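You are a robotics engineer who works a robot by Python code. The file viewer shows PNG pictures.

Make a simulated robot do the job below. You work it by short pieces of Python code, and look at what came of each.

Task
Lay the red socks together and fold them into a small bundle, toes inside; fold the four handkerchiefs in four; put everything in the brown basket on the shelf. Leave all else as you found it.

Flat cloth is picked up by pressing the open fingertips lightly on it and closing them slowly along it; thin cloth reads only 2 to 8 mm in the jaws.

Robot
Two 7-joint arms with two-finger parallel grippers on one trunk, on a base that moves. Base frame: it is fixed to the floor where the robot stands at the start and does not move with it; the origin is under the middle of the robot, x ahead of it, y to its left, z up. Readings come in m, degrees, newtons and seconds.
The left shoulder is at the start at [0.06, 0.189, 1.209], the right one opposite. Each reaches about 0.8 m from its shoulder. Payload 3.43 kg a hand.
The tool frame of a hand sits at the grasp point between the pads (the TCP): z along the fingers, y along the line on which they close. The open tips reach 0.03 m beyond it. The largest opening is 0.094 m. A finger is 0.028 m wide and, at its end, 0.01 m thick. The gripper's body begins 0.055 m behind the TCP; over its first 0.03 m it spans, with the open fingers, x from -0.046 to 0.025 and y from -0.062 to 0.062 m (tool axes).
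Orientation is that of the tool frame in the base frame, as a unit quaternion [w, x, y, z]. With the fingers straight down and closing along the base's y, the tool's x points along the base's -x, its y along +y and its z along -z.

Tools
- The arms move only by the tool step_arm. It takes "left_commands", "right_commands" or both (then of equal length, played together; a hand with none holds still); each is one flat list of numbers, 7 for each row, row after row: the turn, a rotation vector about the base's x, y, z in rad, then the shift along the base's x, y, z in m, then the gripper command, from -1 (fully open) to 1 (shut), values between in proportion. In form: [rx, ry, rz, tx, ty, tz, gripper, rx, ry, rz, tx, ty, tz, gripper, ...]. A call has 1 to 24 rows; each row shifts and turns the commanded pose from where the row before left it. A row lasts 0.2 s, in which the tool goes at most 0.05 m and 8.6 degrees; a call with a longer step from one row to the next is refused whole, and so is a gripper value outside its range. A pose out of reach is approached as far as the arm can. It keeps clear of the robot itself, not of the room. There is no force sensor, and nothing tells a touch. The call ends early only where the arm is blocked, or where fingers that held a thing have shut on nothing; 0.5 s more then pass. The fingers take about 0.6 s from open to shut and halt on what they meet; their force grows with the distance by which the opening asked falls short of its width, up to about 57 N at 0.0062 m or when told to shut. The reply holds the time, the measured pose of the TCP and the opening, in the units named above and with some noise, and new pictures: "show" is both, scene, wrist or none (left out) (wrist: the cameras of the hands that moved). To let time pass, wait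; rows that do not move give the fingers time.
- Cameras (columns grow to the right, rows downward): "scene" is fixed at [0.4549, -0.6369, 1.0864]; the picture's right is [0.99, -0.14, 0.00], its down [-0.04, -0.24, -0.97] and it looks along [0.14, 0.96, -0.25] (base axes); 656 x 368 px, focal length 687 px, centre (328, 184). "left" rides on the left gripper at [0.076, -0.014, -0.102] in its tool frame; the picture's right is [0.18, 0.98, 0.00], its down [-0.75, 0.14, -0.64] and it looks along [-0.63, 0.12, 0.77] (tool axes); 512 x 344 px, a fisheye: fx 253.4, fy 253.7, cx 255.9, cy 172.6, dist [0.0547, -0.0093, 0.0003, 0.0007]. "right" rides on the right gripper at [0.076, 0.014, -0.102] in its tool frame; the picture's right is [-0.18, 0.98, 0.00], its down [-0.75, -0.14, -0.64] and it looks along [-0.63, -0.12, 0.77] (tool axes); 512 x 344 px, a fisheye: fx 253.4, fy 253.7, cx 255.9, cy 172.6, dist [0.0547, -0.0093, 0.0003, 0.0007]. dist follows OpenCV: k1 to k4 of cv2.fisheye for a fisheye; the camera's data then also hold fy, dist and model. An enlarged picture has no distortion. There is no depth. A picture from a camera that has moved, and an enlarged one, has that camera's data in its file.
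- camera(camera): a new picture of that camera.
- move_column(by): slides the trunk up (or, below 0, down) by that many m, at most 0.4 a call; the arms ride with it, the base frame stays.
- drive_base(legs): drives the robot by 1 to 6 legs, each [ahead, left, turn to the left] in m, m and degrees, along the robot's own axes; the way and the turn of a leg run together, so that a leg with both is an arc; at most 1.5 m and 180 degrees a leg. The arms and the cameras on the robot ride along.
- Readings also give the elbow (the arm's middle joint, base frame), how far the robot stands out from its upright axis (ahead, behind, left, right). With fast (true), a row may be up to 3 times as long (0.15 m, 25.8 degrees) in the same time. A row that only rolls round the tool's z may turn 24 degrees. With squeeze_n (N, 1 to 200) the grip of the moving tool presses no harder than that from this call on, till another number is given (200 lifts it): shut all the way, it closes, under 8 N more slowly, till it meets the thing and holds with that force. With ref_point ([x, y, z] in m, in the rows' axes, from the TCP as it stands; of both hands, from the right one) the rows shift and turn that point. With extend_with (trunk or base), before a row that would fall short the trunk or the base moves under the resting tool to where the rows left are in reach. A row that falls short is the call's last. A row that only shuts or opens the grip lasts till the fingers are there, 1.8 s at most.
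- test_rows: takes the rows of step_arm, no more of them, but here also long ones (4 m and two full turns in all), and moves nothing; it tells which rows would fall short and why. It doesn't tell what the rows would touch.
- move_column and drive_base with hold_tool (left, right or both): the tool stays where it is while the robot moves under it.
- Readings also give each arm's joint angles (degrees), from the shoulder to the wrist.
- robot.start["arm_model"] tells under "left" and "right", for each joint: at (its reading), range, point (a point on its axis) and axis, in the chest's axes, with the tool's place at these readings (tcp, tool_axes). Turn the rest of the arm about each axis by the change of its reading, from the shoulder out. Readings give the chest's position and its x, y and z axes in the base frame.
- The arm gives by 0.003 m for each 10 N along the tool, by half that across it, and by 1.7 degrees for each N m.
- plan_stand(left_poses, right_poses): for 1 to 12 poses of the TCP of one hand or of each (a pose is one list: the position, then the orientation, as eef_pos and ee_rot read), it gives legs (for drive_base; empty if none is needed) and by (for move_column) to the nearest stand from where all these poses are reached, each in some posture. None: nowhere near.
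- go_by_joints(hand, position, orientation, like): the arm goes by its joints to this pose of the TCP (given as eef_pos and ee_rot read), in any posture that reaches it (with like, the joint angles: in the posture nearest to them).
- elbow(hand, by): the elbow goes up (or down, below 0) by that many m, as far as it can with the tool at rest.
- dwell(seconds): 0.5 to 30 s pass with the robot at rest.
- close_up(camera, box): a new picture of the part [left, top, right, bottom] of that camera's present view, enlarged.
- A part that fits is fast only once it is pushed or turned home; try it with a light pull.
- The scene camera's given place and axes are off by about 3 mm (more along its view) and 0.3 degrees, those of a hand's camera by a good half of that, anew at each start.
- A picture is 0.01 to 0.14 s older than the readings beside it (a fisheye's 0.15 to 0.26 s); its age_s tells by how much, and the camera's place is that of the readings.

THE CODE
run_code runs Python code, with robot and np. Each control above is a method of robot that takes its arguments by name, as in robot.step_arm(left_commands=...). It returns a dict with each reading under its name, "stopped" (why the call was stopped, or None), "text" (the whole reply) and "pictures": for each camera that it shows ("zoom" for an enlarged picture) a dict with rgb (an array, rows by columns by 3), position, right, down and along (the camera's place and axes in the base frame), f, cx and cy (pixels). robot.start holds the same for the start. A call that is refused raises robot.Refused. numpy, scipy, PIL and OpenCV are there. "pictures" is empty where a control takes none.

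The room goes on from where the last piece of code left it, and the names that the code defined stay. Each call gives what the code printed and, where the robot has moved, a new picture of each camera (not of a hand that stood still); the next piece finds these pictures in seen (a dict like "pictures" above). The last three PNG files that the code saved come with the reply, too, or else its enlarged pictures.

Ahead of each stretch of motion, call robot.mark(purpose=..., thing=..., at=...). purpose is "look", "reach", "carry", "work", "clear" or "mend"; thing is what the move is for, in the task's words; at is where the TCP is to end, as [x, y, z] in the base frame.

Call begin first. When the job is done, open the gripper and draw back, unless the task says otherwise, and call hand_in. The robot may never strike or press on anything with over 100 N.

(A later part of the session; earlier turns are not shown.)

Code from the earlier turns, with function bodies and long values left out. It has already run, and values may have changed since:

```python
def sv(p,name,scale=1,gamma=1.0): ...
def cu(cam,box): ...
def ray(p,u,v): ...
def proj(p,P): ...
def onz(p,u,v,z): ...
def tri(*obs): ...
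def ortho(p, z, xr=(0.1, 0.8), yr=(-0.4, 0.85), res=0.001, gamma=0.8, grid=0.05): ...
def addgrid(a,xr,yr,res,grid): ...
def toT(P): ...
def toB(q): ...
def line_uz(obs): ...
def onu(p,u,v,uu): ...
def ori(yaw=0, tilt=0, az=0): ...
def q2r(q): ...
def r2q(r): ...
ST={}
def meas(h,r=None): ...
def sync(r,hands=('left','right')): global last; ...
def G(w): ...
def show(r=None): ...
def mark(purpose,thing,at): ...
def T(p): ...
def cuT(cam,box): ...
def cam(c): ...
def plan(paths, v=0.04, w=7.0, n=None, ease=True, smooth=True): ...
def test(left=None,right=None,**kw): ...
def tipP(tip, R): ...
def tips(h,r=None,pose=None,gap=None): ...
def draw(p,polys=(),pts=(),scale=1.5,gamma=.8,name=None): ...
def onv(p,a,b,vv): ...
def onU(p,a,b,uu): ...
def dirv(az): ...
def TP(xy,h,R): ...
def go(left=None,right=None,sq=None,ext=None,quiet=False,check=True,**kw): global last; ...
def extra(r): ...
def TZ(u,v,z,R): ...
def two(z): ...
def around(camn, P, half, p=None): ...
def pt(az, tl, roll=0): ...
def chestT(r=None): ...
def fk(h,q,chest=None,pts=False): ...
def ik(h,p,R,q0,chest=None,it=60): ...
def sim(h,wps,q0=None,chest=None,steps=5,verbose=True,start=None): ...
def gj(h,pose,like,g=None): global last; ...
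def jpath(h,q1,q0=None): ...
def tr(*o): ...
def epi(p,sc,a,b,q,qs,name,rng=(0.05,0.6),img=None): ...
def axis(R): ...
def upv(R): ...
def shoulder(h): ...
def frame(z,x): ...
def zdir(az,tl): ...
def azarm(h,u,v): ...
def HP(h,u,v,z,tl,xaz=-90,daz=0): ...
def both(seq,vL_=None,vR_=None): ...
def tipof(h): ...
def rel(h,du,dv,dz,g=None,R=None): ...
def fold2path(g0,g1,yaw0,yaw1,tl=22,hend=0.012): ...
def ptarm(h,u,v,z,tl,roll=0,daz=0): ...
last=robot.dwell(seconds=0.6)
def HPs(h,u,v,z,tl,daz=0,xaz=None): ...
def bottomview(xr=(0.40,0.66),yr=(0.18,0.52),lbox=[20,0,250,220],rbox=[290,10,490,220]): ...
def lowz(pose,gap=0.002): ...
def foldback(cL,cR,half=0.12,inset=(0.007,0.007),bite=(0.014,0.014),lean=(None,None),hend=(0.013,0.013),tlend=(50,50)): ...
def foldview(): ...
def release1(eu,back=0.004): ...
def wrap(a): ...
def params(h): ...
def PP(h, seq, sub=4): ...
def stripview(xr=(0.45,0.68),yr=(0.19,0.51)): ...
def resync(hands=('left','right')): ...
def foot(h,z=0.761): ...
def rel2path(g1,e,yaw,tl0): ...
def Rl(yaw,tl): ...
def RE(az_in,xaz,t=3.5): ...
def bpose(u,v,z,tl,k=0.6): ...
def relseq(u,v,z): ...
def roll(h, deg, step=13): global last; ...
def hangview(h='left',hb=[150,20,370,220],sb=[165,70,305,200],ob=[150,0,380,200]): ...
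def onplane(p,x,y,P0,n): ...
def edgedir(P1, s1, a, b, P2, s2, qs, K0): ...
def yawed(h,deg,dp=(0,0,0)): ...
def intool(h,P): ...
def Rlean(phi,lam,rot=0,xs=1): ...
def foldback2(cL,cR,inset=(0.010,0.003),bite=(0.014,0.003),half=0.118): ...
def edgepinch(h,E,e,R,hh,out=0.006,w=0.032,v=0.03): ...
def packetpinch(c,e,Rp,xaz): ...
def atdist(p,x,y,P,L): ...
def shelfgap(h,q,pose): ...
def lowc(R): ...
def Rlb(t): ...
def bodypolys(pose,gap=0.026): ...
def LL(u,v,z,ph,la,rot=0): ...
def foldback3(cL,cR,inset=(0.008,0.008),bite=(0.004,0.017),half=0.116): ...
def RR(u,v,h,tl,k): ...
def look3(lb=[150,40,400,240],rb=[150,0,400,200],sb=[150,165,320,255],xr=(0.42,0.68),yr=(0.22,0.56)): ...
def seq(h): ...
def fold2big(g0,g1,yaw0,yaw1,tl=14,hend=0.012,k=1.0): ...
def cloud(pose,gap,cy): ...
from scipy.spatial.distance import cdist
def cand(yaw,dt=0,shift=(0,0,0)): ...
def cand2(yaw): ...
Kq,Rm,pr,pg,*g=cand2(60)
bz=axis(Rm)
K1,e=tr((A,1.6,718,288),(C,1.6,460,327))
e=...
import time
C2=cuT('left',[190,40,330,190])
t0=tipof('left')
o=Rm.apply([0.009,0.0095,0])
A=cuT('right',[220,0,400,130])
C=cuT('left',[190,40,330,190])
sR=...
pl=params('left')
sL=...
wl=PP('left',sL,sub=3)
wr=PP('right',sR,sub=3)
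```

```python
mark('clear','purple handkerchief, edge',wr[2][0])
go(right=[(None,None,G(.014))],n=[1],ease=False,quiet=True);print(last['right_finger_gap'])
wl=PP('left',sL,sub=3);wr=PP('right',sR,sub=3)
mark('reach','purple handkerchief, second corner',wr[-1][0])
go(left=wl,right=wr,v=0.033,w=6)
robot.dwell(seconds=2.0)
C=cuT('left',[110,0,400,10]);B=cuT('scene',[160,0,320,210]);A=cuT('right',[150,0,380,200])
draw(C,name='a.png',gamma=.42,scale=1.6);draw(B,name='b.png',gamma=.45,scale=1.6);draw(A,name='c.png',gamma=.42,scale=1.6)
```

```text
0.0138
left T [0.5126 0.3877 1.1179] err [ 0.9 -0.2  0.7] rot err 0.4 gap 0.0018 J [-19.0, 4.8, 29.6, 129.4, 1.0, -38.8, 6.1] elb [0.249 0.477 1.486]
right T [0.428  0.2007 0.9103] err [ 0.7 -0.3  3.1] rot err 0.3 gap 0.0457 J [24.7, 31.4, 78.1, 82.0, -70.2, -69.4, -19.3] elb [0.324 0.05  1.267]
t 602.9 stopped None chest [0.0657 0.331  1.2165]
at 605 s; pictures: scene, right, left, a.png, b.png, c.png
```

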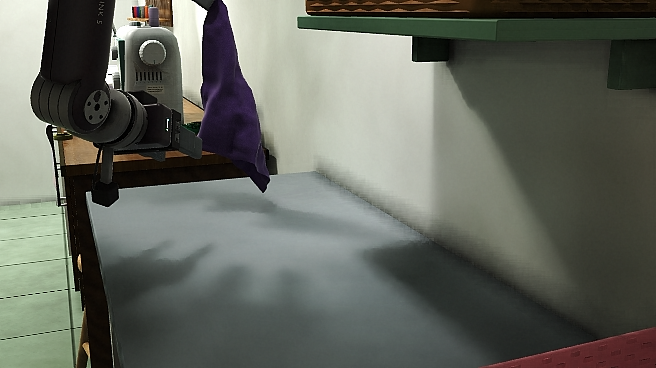

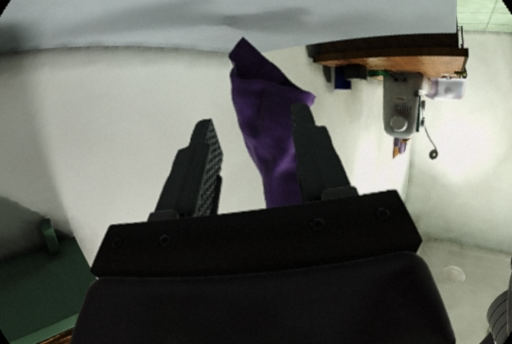

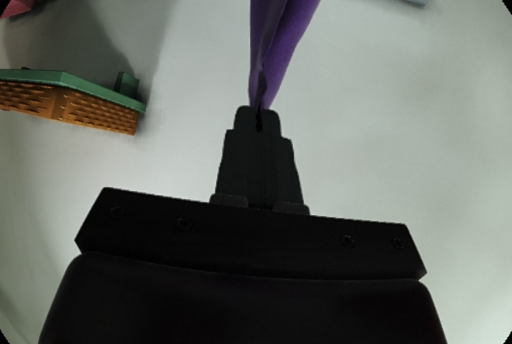

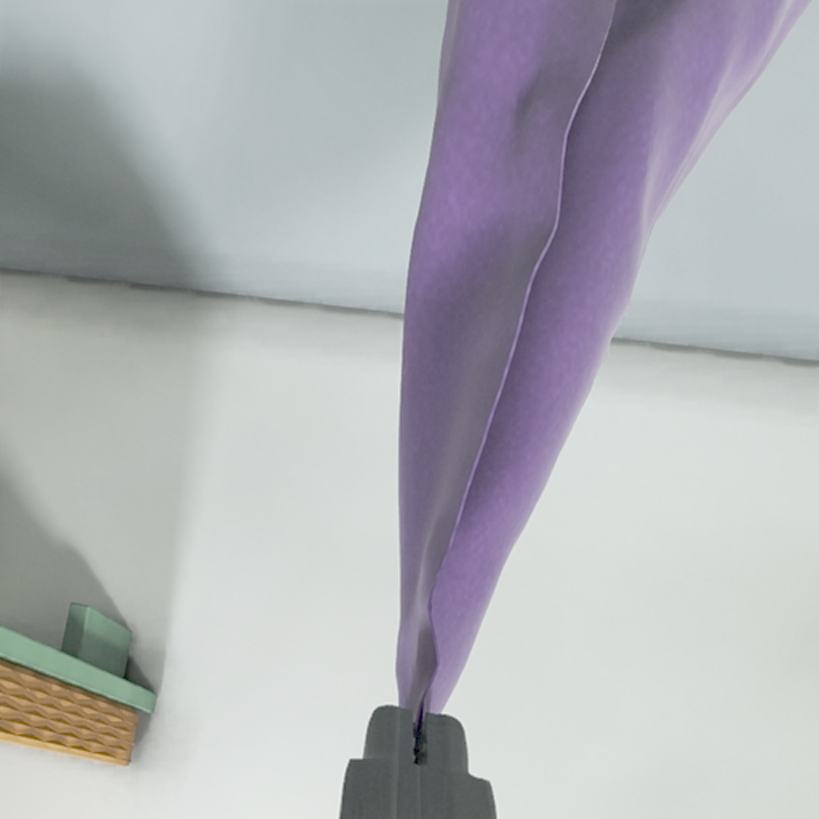

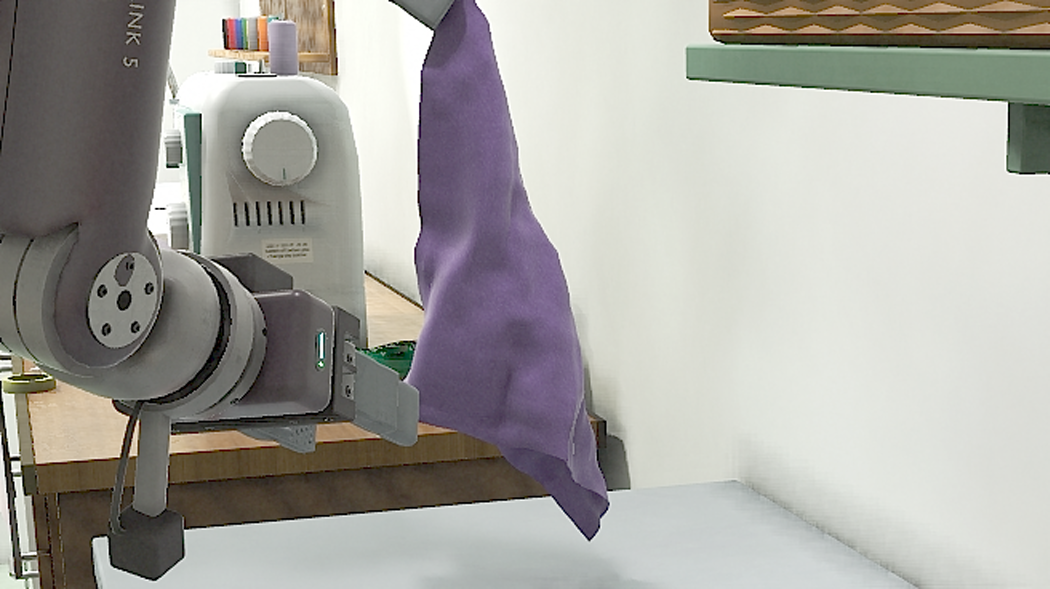

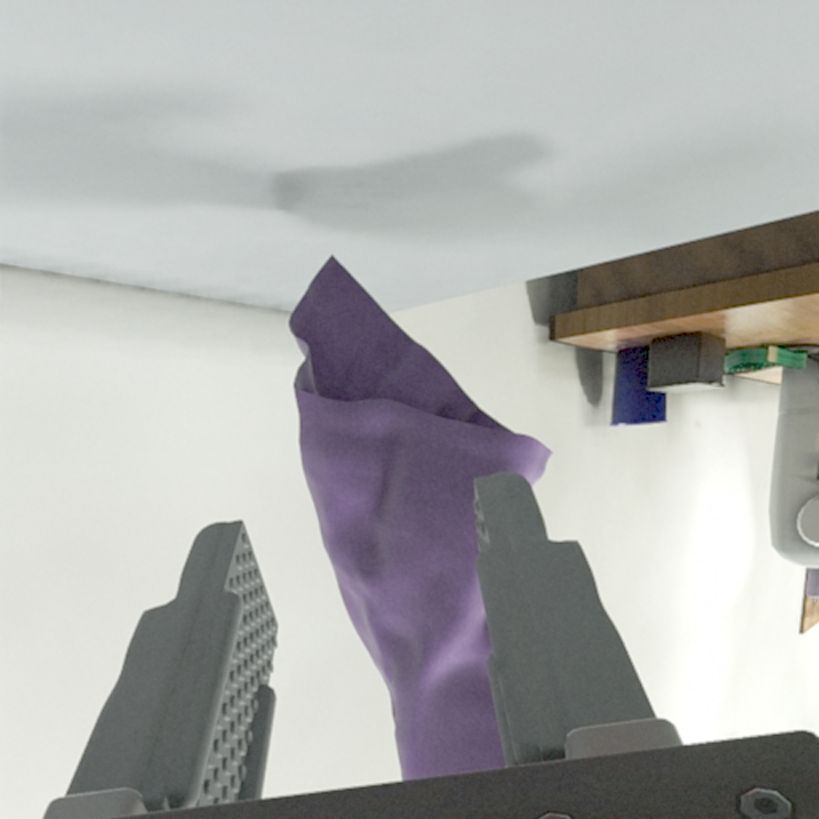

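```python
C=cuT('left',[100,0,490,2]);A=cuT('right',[225,25,335,135]);B=cuT('scene',[180,100,280,195])
draw(C,name='a.png',gamma=.42,scale=1.6);draw(B,name='b.png',gamma=.45,scale=1.6);draw(A,name='c.png',gamma=.42,scale=1.6)
```

```text
at 605 s; pictures: a.png, b.png, c.png
```

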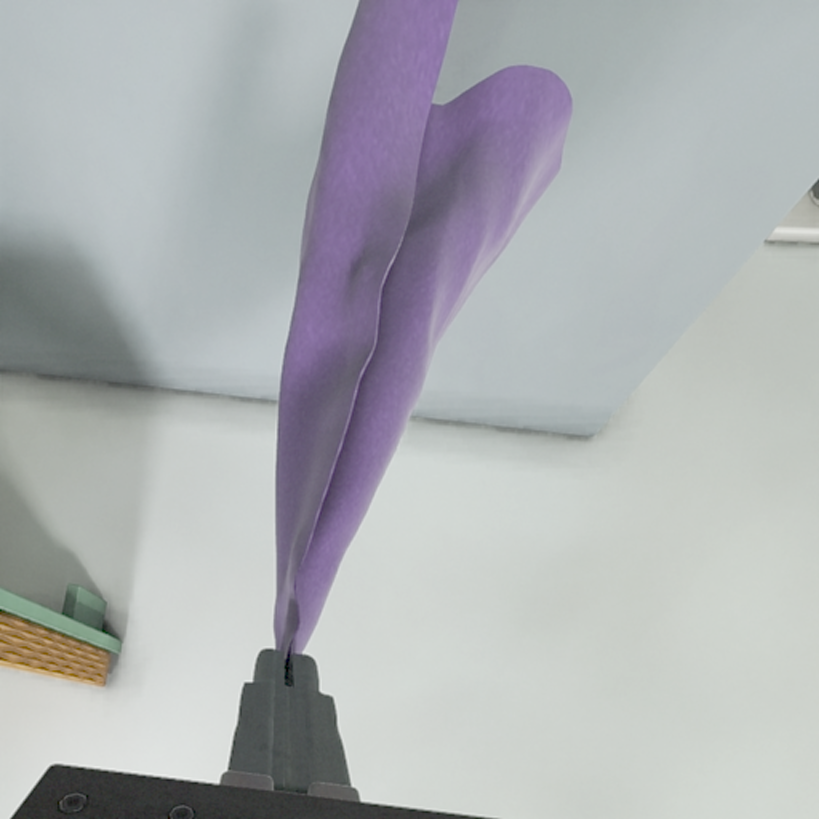

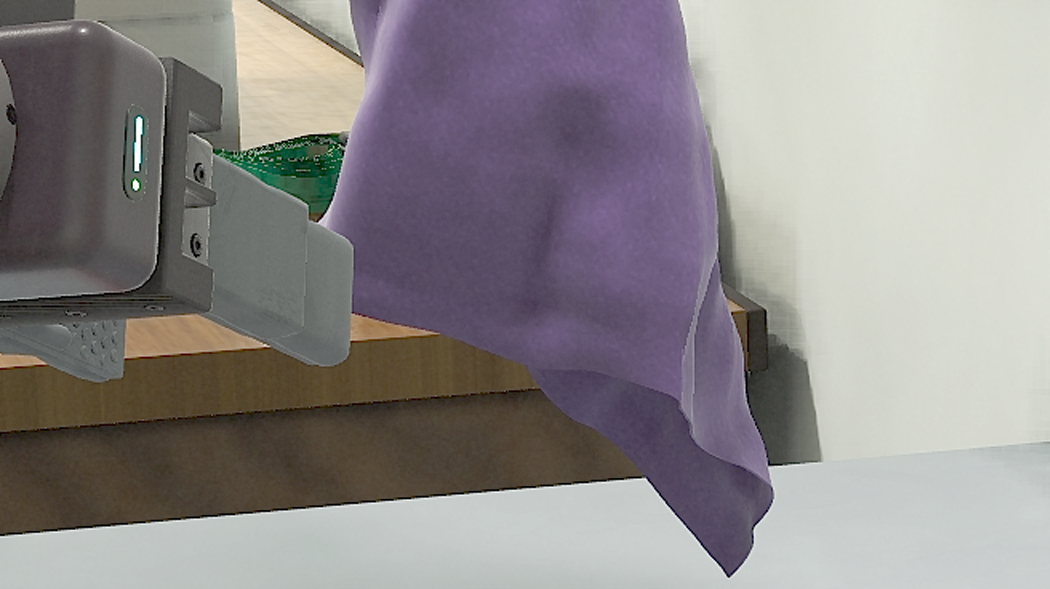

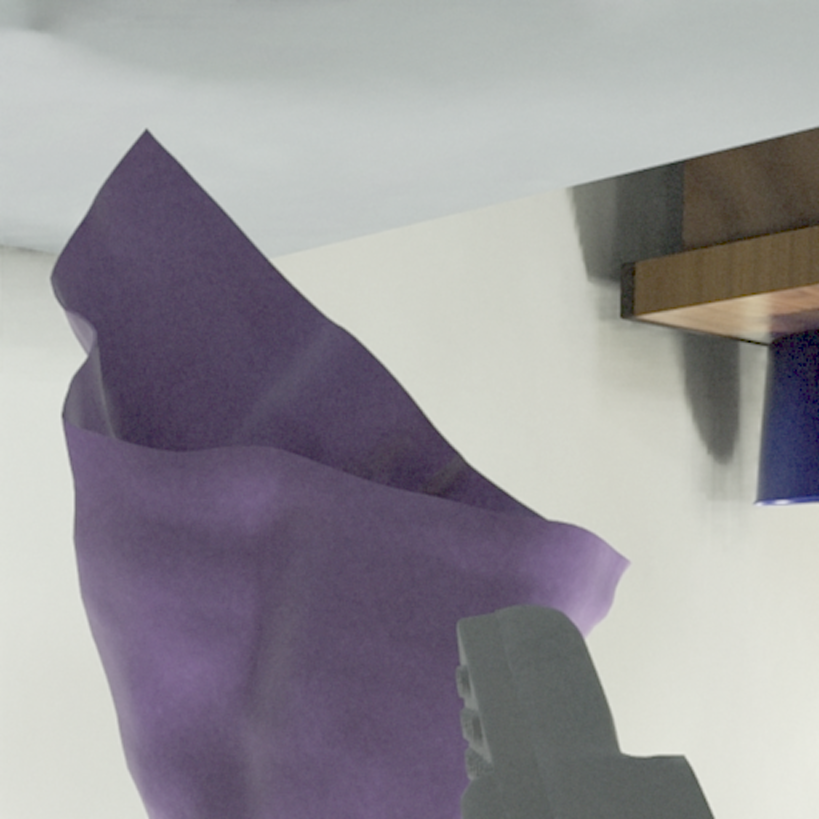

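```python
tl_=tipof('left')
for L in(0.215,0.225,0.235): print(L,atdist(A,630/1.6,563/1.6,tl_,L))
K0=np.array([0.50,0.40,0.88])
edgedir(B,1.6,(355,315),(440,333),A,1.6,[(630,563),(585,528),(545,519),(480,505),(430,492),(380,483)],K0)
print(tr((A,1.6,270,447),(B,1.6,530,366)),tr((A,1.6,65,420),(B,1.6,682,403)),tr((A,1.6,147,129),(B,1.6,730,576)))
o,dd=ray(A,630/1.6,563/1.6);print(o,dd)
for t in(0.25,0.27,0.29,0.31,0.33):
    X=o+dd*t;print(X.round(3),(proj(B,X)*1.6).round(),(proj(C,X)*1.6).round())
```

```text
0.215 [0.498 0.397 0.877]
0.225 [0.498 0.397 0.877]
0.235 [0.527 0.452 0.877]
(630, 563) [0.4726 0.3502 0.8779] az -119.0 el -2.0 len 0.057
(585, 528) [0.488  0.3631 0.8715] az -108.0 el -12.0 len 0.04
(545, 519) [0.4953 0.3621 0.8695] az -97.0 el -15.0 len 0.04
(480, 505) [0.5073 0.3602 0.8663] az -80.0 el -19.0 len 0.043
(430, 492) [0.5178 0.36   0.8633] az -66.0 el -21.0 len 0.047
(380, 483) [0.5269 0.3573 0.861 ] az -58.0 el -21.0 len 0.054
(array([0.5499, 0.3535, 0.8519]), [0.0009, 0.0009]) (array([0.5856, 0.3346, 0.8435]), [0.0014, 0.0014]) (array([0.6144, 0.3933, 0.7785]), [0.0007, 0.0007])
[0.3438 0.1077 0.8809] [ 0.4691  0.8831 -0.011 ]
[0.461 0.328 0.878] [199. 307.] [ 248. -518.]
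[0.47  0.346 0.878] [224. 292.] [ 335. -386.]
[0.48  0.364 0.878] [249. 278.] [ 406. -276.]
[0.489 0.381 0.877] [273. 264.] [ 467. -183.]
[0.499 0.399 0.877] [297. 251.] [ 519. -103.]
at 605 s; pictures: none, as the robot has not moved
```

```python
Kb=np.array([0.480,0.366,0.878])
def armpts(h,q):
    P=fk(h,q,None,True)[2];return np.array([P[3]+(P[5]-P[3])*a for a in np.linspace(0,1,10)]+[P[1]+(P[3]-P[1])*a for a in np.linspace(0,1,8)])
LP=np.vstack([armpts('left',np.array(last['left_joint angles'])),cloud(ST['left'],.002,-.014)])
print([k for k in last.keys() if k not in('pictures','text')]);print(last['text'][-700:])
for az_ in(0,8,16):
    Rm=pt(az_,74);pre=Kb+0.007*upv(Rm)-0.03*axis(Rm)
    wr=[TZ(0.44,0.30,0.895,pt((az_+50)/2,70)),(tipP(pre,Rm),Rm),(tipP(pre+0.05*axis(Rm),Rm),Rm)]
    q=np.array(last['right_joint angles'])
    for w_ in wr:
        q=sim('right',[w_],q0=q,verbose=False,steps=10)[1];P=fk('right',q,None,True)[2];print(az_,q.round(),P[5].round(3),P[3].round(3),cdist(armpts('right',q),LP).min().round(3))
```

```text
['stopped', 'time_s', 'left_eef_pos', 'left_ee_rot', 'left_finger_gap', 'left_joint angles', 'left_elbow', 'right_eef_pos', 'right_ee_rot', 'right_finger_gap', 'right_joint angles', 'right_elbow', "left joints allow a turn about the tool's z of", "right joints allow a turn about the tool's z of", 'trunk travel left (down, up)', 'robot x, y, heading', 'stands out', 'chest position', 'chest axes']
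18
left_joint angles: [-19.0, 4.8, 29.6, 129.4, 1.0, -38.8, 6.1]
left_elbow: [0.1348, 0.521, 1.486]
right_eef_pos: [0.3714, 0.2925, 0.9103]
right_ee_rot: [0.482, -0.483, 0.686, 0.253]
right_finger_gap: 0.0457
right_joint angles: [24.7, 31.4, 78.1, 82.0, -70.2, -69.4, -19.3]
right_elbow: [0.3042, 0.122, 1.2669]
left joints allow a turn about the tool's z of: [170.0, -160.0]
right joints allow a turn about the tool's z of: [210.0, -160.0]
trunk travel left (down, up): [-0.785, 0.205]
robot x, y, heading: [-0.0116, 0.3371, 13.0]
stands out: [0.48, 0.24, 0.27, 0.34]
chest position: [-0.011, 0.3373, 1.2165]
chest axes: [[0.9746, 0.2239, -0.0011], [-0.2239, 0.9746, 0.0005], [0.0012, -0.0003, 1.0]]
0 [-29.  34.  87.  82.   4. -93.   2.] [0.24  0.207 0.975] [0.304 0.242 1.238] 0.159
0 [-65.  43.  73.  68.  64. -76.   4.] [0.227 0.366 0.958] [0.222 0.355 1.23 ] 0.124
0 [-56.  49.  70.  62.  56. -75.   1.] [0.275 0.366 0.944] [0.259 0.342 1.215] 0.091
8 [-23.  34.  87.  82.  -6. -93.  -3.] [0.247 0.193 0.975] [0.314 0.221 1.238] 0.17
8 [-61.  41.  77.  71.  51. -80.   8.] [0.23  0.331 0.958] [0.235 0.34  1.23 ] 0.126
8 [-52.  47.  73.  65.  43. -77.   3.] [0.277 0.337 0.944] [0.269 0.327 1.216] 0.098
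16 [-16.  34.  87.  82. -16. -91.  -6.] [0.255 0.18  0.975] [0.323 0.199 1.239] 0.184
16 [-54.  40.  81.  73.  36. -85.   8.] [0.237 0.296 0.958] [0.254 0.319 1.229] 0.13
16 [-47.  46.  76.  66.  30. -80.   4.] [0.283 0.31  0.944] [0.283 0.309 1.217] 0.107
at 605 s; pictures: none, as the robot has not moved
```

```python
Rm=pt(8,74);lat=np.array([*dirv(98),0]);pre=Kb+0.007*upv(Rm)-0.033*axis(Rm)
wr=[TZ(0.437,0.30,0.895,pt(28,71))+(G(.032),),(tipP(pre,Rm),Rm,G(.024))]
mark('reach','purple handkerchief, second corner',tipP(pre+0.05*axis(Rm),Rm))
go(right=wr,v=[0.03,0.025],w=6)
A=cuT('right',[180,40,340,200]);B=cuT('scene',[165,110,265,190]);C=cuT('left',[0,0,512,2])
draw(A,pts=[Kb],name='a.png',gamma=.45,scale=1.6);draw(B,pts=[Kb],name='b.png',gamma=.45,scale=1.6);draw(C,pts=[Kb],name='c.png',gamma=.45,scale=1.6)
```

```text
Traceback (most recent call last):
  File "code309", line 4, in <module>
    go(right=wr,v=[0.03,0.025],w=6)
    ~~^^^^^^^^^^^^^^^^^^^^^^^^^^^^^
  File "code30", line 12, in go
    raise RuntimeError('not moved: '+t['text'])
RuntimeError: not moved: right hand would fall short: row 7, 8, 9 (row 7: the arm would meet the robot's body; short by 0.021 m and 6.0 degrees; the last pose is in reach with the trunk moved by -0.2 m; with extend_with the robot looks for a place from which the rows are in reach)
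at 605 s; pictures: scene
```

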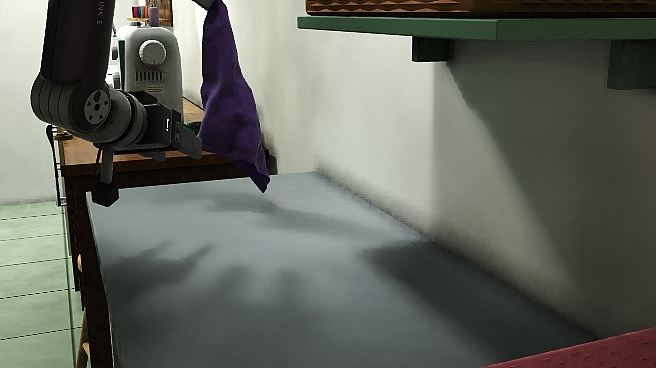

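```python
Kb=np.array([0.5255,0.322,0.878]);Rm=pt(14,74);lat=np.array([*dirv(104),0]);pre=Kb+0.007*upv(Rm)-0.05*axis(Rm)
wl=PP('left',[(0.575,0.35,1.102,50,180,14)],sub=2)
wr=[TZ(0.452,0.262,0.896,pt(33,71))+(G(.034),),(tipP(pre,Rm),Rm,G(.024))]
ql=sim('left',wl);qr=sim('right',wr+[(tipP(pre+0.068*axis(Rm),Rm),Rm)])
print(cdist(armpts('right',qr),np.vstack([armpts('left',ql),cloud(wl[-1],.002,-.014)])).min())
mark('reach','purple handkerchief, second corner',tipP(pre+0.068*axis(Rm),Rm))
go(left=wl,right=wr,n=[5,5])
robot.dwell(seconds=1.5)
A=cuT('right',[180,20,340,180]);B=cuT('scene',[175,115,285,200]);C=cuT('left',[60,0,460,2])
draw(A,pts=[Kb],name='a.png',gamma=.45,scale=1.6);draw(B,pts=[Kb],name='b.png',gamma=.45,scale=1.6);draw(C,pts=[Kb],name='c.png',gamma=.45,scale=1.6)
```

```text
left [0.532 0.37  1.119] q [-24.   9.  26. 124.  17. -32.   1.] err 0.0000 wrist [0.373 0.406 1.244] elb [0.255 0.46  1.484]
left [0.552 0.353 1.121] q [-29.  15.  20. 119.  39. -27. -11.] err 0.0000 wrist [0.396 0.371 1.253] elb [0.265 0.442 1.481]
right [0.428 0.247 0.906] q [  0.  35.  86.  81. -31. -89. -12.] err 0.0000 wrist [0.266 0.141 0.973] elb [0.333 0.14  1.237]
right [0.453 0.304 0.907] q [-40.  38.  82.  76.  25. -88.   7.] err 0.0000 wrist [0.262 0.256 0.963] elb [0.292 0.281 1.233]
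right [0.516 0.32  0.888] q [-33.  46.  74.  66.  18. -80.   2.] err 0.0000 wrist [0.325 0.272 0.945] elb [0.32  0.269 1.217]
0.08211071597734758
left T [0.5536 0.3535 1.122 ] err [1.5 0.9 0.7] rot err 0.4 gap 0.0018 J [-28.8, 15.1, 20.2, 119.1, 39.3, -27.9, -10.9] elb [0.266 0.442 1.484]
right T [0.4533 0.3037 0.9097] err [ 0.6 -0.2  2.9] rot err 0.1 gap 0.0248 J [-39.8, 40.2, 78.5, 78.5, 24.6, -89.7, 7.3] elb [0.298 0.286 1.236]
t 608.0 stopped None chest [0.0659 0.3317 1.2206]
at 610 s; pictures: scene, right, left, a.png, b.png, c.png
```

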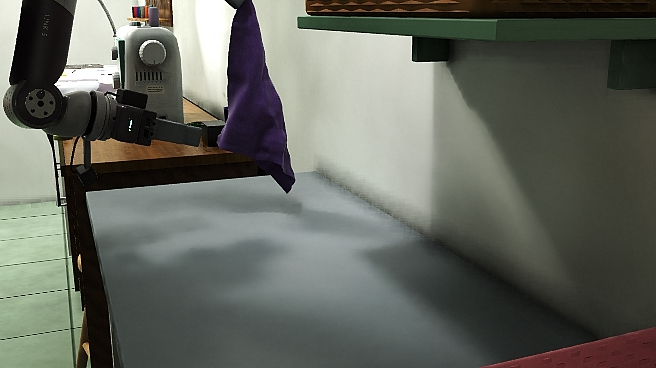

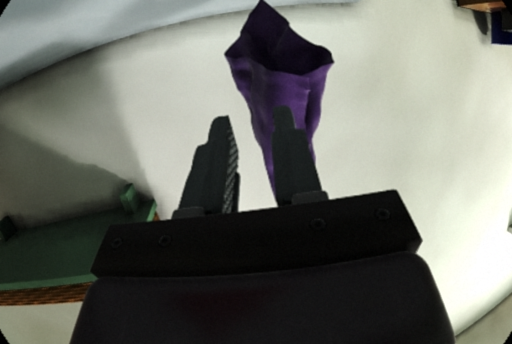

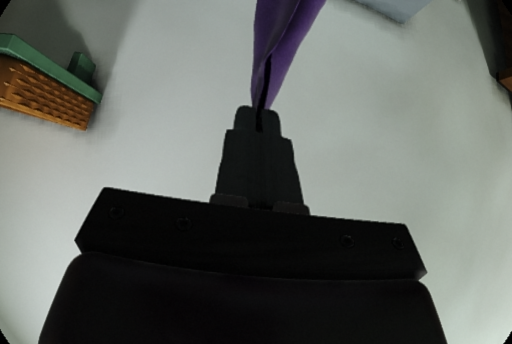

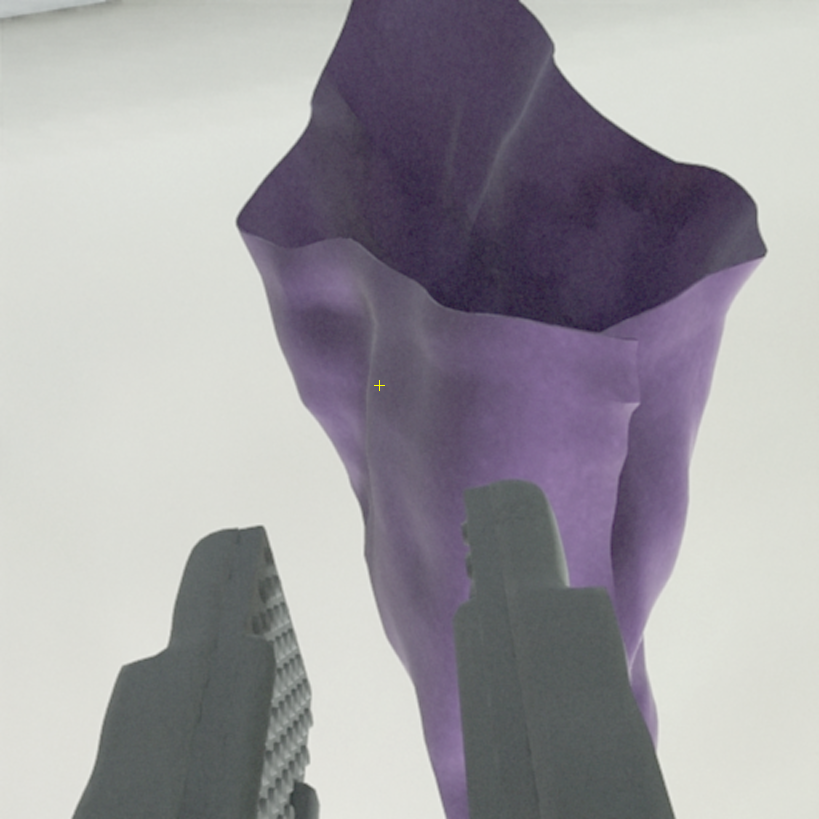

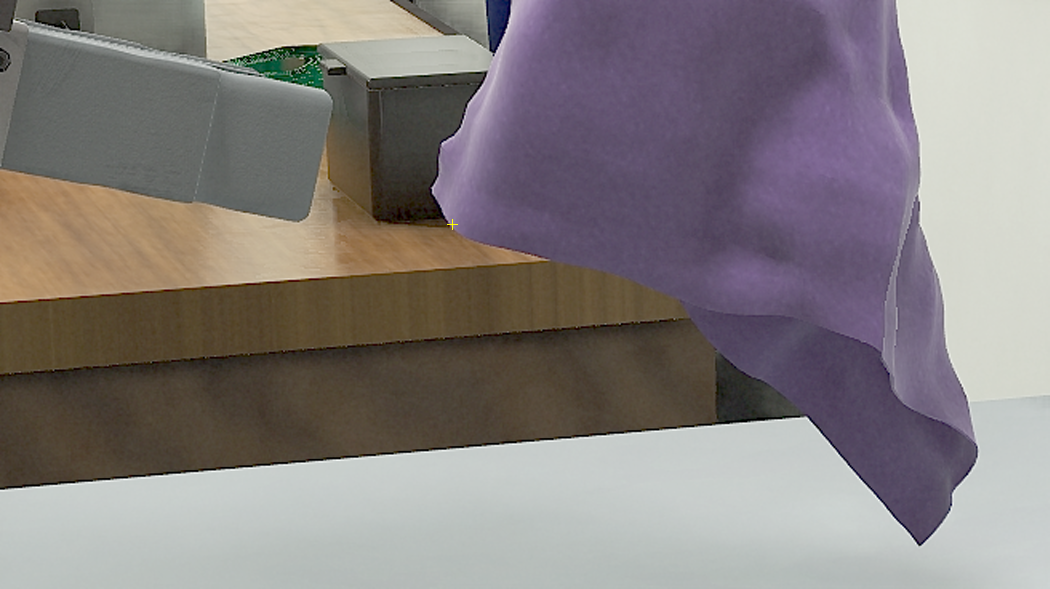

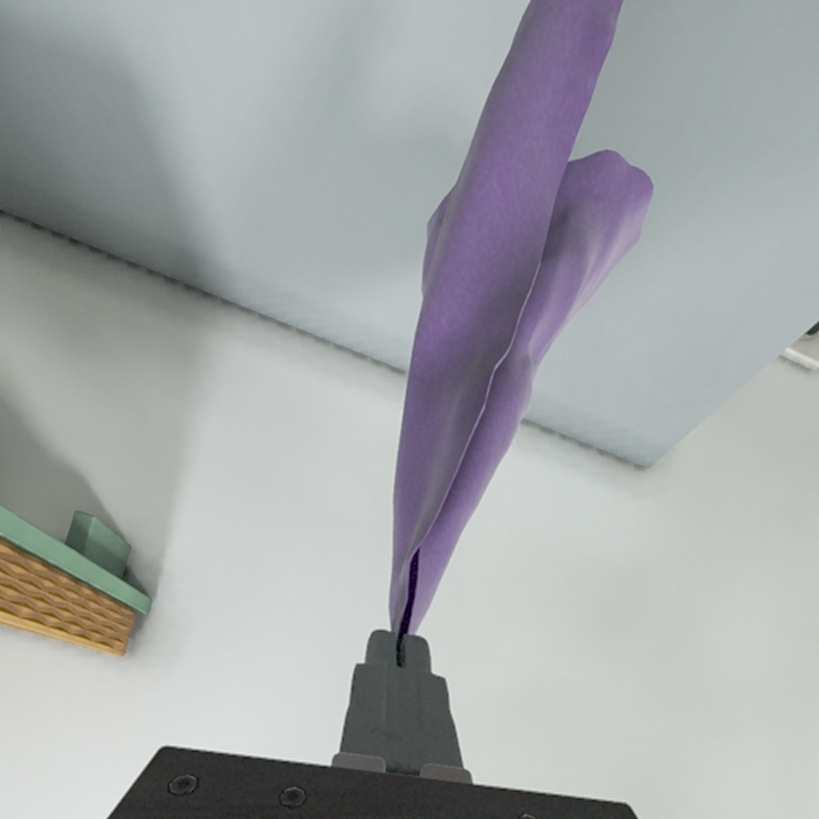

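```python
Kb,e=tr((A,1.6,638,340),(B,1.6,431,190));print(Kb,e)
print(tr((A,1.6,640,404),(B,1.6,441,143)))
for a in [(600,331),(550,322),(500,313),(450,305),(428,290)]:
    best=min(((tr((A,1.6,*a),(B,1.6,*b))[1][0],b) for b in [(434,197),(438,204),(443,213),(450,224),(458,232),(468,239),(480,243),(500,248),(520,253),(545,259),(580,268),(620,280)]),key=lambda x:x[0])
    X,e=tr((A,1.6,*a),(B,1.6,*best[1]));dd=X-Kb;print(a,best[1],X.round(4),e,np.degrees(np.arctan2(dd[1],dd[0])).round(),np.linalg.norm(dd).round(3))
A2=cuT('right',[280,30,350,110]);draw(A2,name='a.png',gamma=.42,scale=1.6)
B2=cuT('scene',[205,125,250,160]);draw(B2,name='b.png',gamma=.42,scale=1.6)
```

```text
[0.5305 0.3685 0.8784] [0.0012, 0.0012]
(array([0.5333, 0.369 , 0.8893]), [0.0012, 0.0012])
(600, 331) (434, 197) [0.53   0.362  0.8768] [0.0, 0.0] -94.0 0.007
(550, 322) (443, 213) [0.5302 0.3535 0.8742] [0.0003, 0.0003] -91.0 0.016
(500, 313) (458, 232) [0.5318 0.3455 0.8712] [0.0002, 0.0002] -87.0 0.024
(450, 305) (500, 248) [0.54   0.3392 0.8683] [0.0001, 0.0001] -72.0 0.032
(428, 290) (545, 259) [0.5502 0.338  0.8652] [0.0002, 0.0002] -57.0 0.039
at 610 s; pictures: a.png, b.png
```

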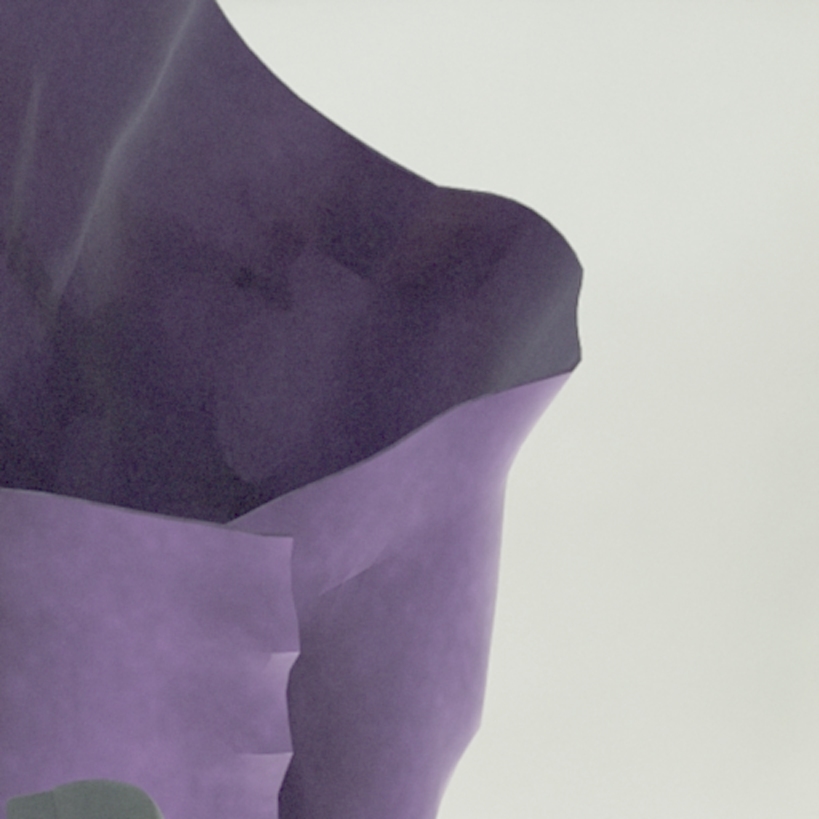

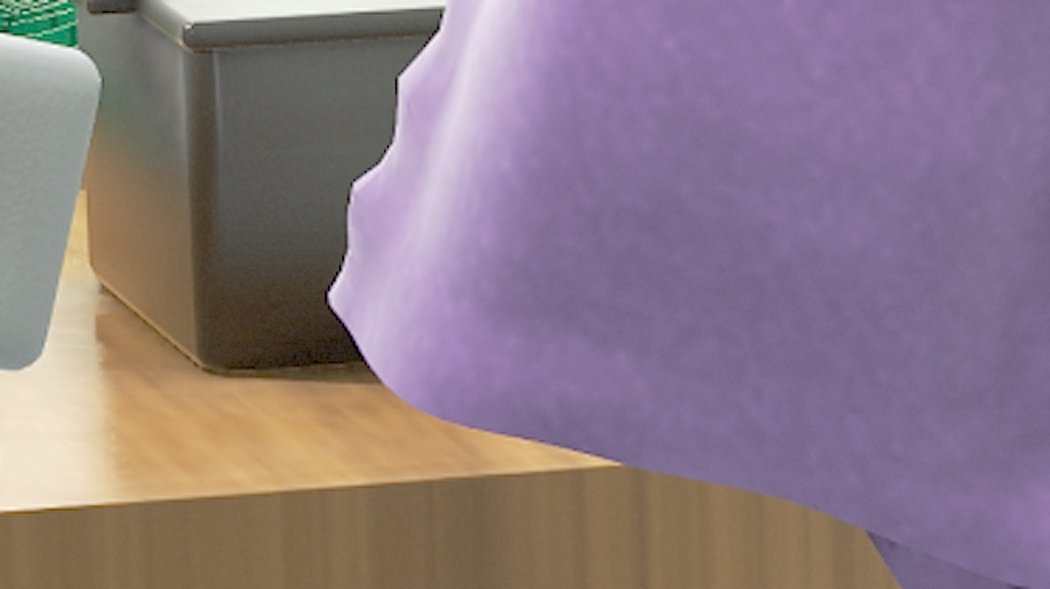

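```python
wl=PP('left',[(0.56,0.375,1.103,50,230,6),(0.55,0.39,1.104,49,278,0)],sub=3)
ql=sim('left',wl);qr=np.array(last['right_joint angles'])
print([cdist(armpts('right',qr),cloud(w_,.002,-.014)).min().round(3) for w_ in wl])
mark('work','purple handkerchief, turn its second corner to the right hand',wl[-1][0])
go(left=wl,v=0.02,w=5.5)
robot.dwell(seconds=2.5)
A=cuT('right',[180,10,380,190]);B=cuT('scene',[175,90,305,205]);C=cuT('left',[150,0,450,200])
draw(A,name='a.png',gamma=.45,scale=1.6);draw(B,name='b.png',gamma=.45,scale=1.6);draw(C,name='c.png',gamma=.45,scale=1.6)
```

```text
left [0.547 0.363 1.122] q [-26.  11.  26. 118.  31. -27.  20.] err 0.0000 wrist [0.392 0.387 1.253] elb [0.26  0.452 1.483]
left [0.542 0.372 1.122] q [-24.   7.  31. 117.  24. -26.  43.] err 0.0002 wrist [0.388 0.401 1.254] elb [0.254 0.461 1.484]
left [0.538 0.38  1.122] q [-22.   4.  34. 117.  18. -25.  62.] err 0.0001 wrist [0.384 0.414 1.254] elb [0.249 0.469 1.484]
left [0.534 0.387 1.123] q [-20.   1.  36. 117.  12. -25.  77.] err 0.0001 wrist [0.382 0.424 1.255] elb [0.244 0.475 1.485]
left [0.531 0.392 1.123] q [-18.  -0.  37. 118.   6. -24.  92.] err 0.0001 wrist [0.381 0.434 1.256] elb [0.241 0.481 1.486]
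left [0.528 0.397 1.124] q [-17.  -1.  37. 118.   0. -23. 107.] err 0.0001 wrist [0.38  0.442 1.258] elb [0.239 0.485 1.487]
[np.float64(0.109), np.float64(0.109), np.float64(0.111), np.float64(0.114), np.float64(0.12), np.float64(0.13)]
left T [0.5297 0.3963 1.1245] err [ 1.3 -0.4  0.8] rot err 0.6 gap 0.0018 J [-17.1, -2.4, 38.8, 116.8, 1.0, -21.8, 106.1] elb [0.235 0.486 1.487]
right T [0.4532 0.3037 0.9098] err [ 0.5 -0.2  3. ] rot err 0.1 gap 0.0248 J [-39.7, 40.2, 78.5, 78.5, 24.6, -89.7, 7.3] elb [0.298 0.286 1.236]
t 614.8 stopped None chest [0.0657 0.3318 1.2206]
at 617 s; pictures: scene, left, a.png, b.png, c.png
```

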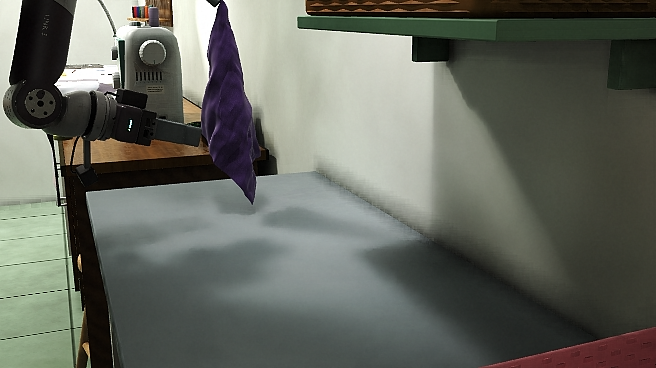

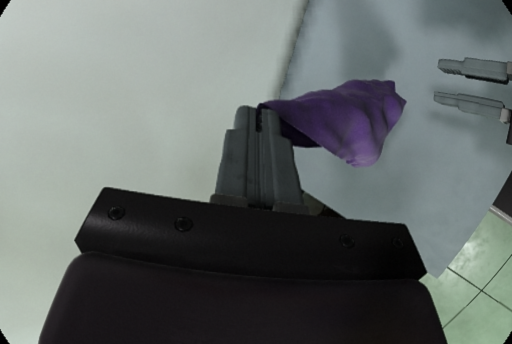

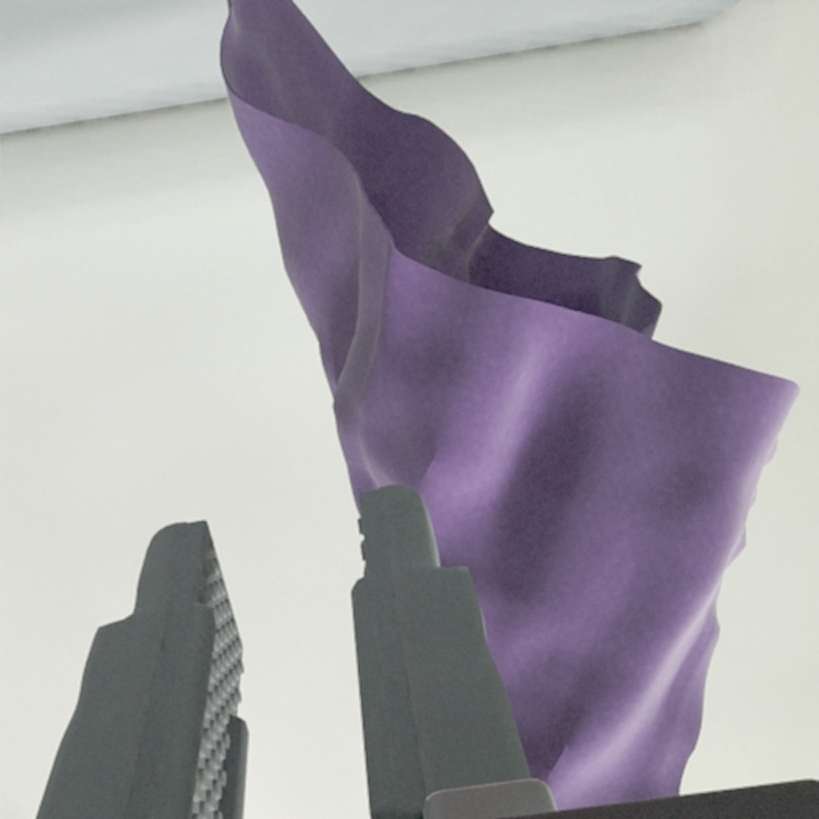

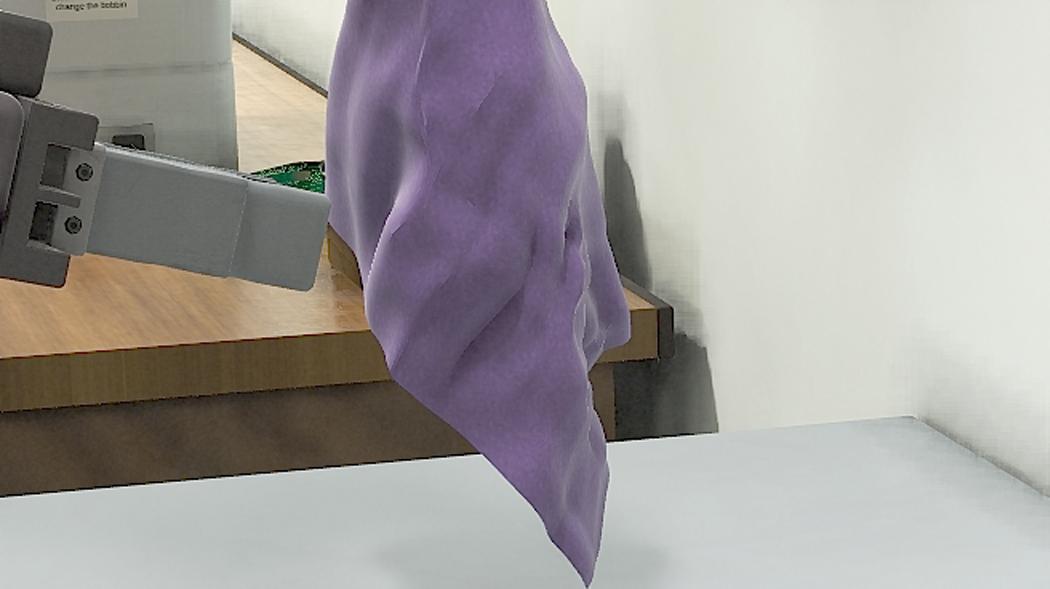

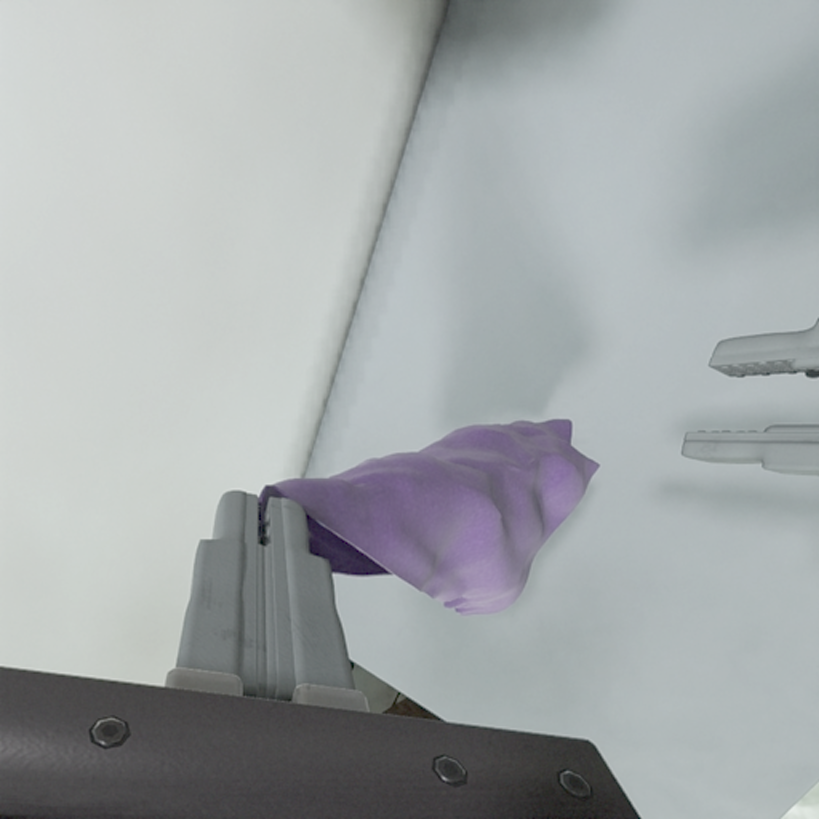

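```python
wl=PP('left',[(0.55,0.39,1.106,30,280,0),(0.55,0.39,1.108,8,290,0)],sub=3)
ql=sim('left',wl)
mark('mend','purple handkerchief, turn its second corner to the right hand',wl[-1][0])
go(left=wl,v=0.02,w=5)
robot.dwell(seconds=2.5)
A=cuT('right',[180,10,380,190]);B=cuT('scene',[175,90,305,205]);C=cuT('left',[150,0,400,200])
draw(A,name='a.png',gamma=.45,scale=1.6);draw(B,name='b.png',gamma=.45,scale=1.6);draw(C,name='c.png',gamma=.45,scale=1.6)
```

```text
left [0.53  0.396 1.127] q [-17.  -1.  36. 114.   0. -12. 109.] err 0.0001 wrist [0.397 0.437 1.277] elb [0.235 0.486 1.491]
left [0.533 0.395 1.129] q [-17.   1.  32. 111.   1.  -1. 110.] err 0.0001 wrist [0.416 0.431 1.294] elb [0.238 0.485 1.494]
left [0.536 0.394 1.132] q [-17.   4.  28. 107.  -0.  10. 114.] err 0.0002 wrist [0.438 0.424 1.31 ] elb [0.246 0.483 1.494]
left [0.539 0.393 1.134] q [-17.   8.  25. 102.  -0.  21. 117.] err 0.0001 wrist [0.462 0.417 1.323] elb [0.257 0.479 1.492]
left [0.542 0.392 1.136] q [-17.  13.  21.  97.  -0.  33. 122.] err 0.0001 wrist [0.489 0.408 1.334] elb [0.273 0.475 1.486]
left [0.546 0.391 1.138] q [-17.  19.  18.  90.  -0.  45. 127.] err 0.0001 wrist [0.519 0.399 1.341] elb [0.292 0.469 1.476]
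left T [0.547  0.3911 1.1392] err [ 1.  -0.1  1.5] rot err 0.4 gap 0.0018 J [-17.0, 19.1, 17.8, 89.8, -0.1, 45.6, 126.8] elb [0.292 0.469 1.477]
right T [0.4531 0.3037 0.9098] err [ 0.4 -0.2  3. ] rot err 0.1 gap 0.0248 J [-39.8, 40.2, 78.6, 78.6, 24.7, -89.7, 7.4] elb [0.297 0.286 1.236]
t 620.0 stopped None chest [0.0661 0.3318 1.2206]
at 622 s; pictures: scene, left, a.png, b.png, c.png
```

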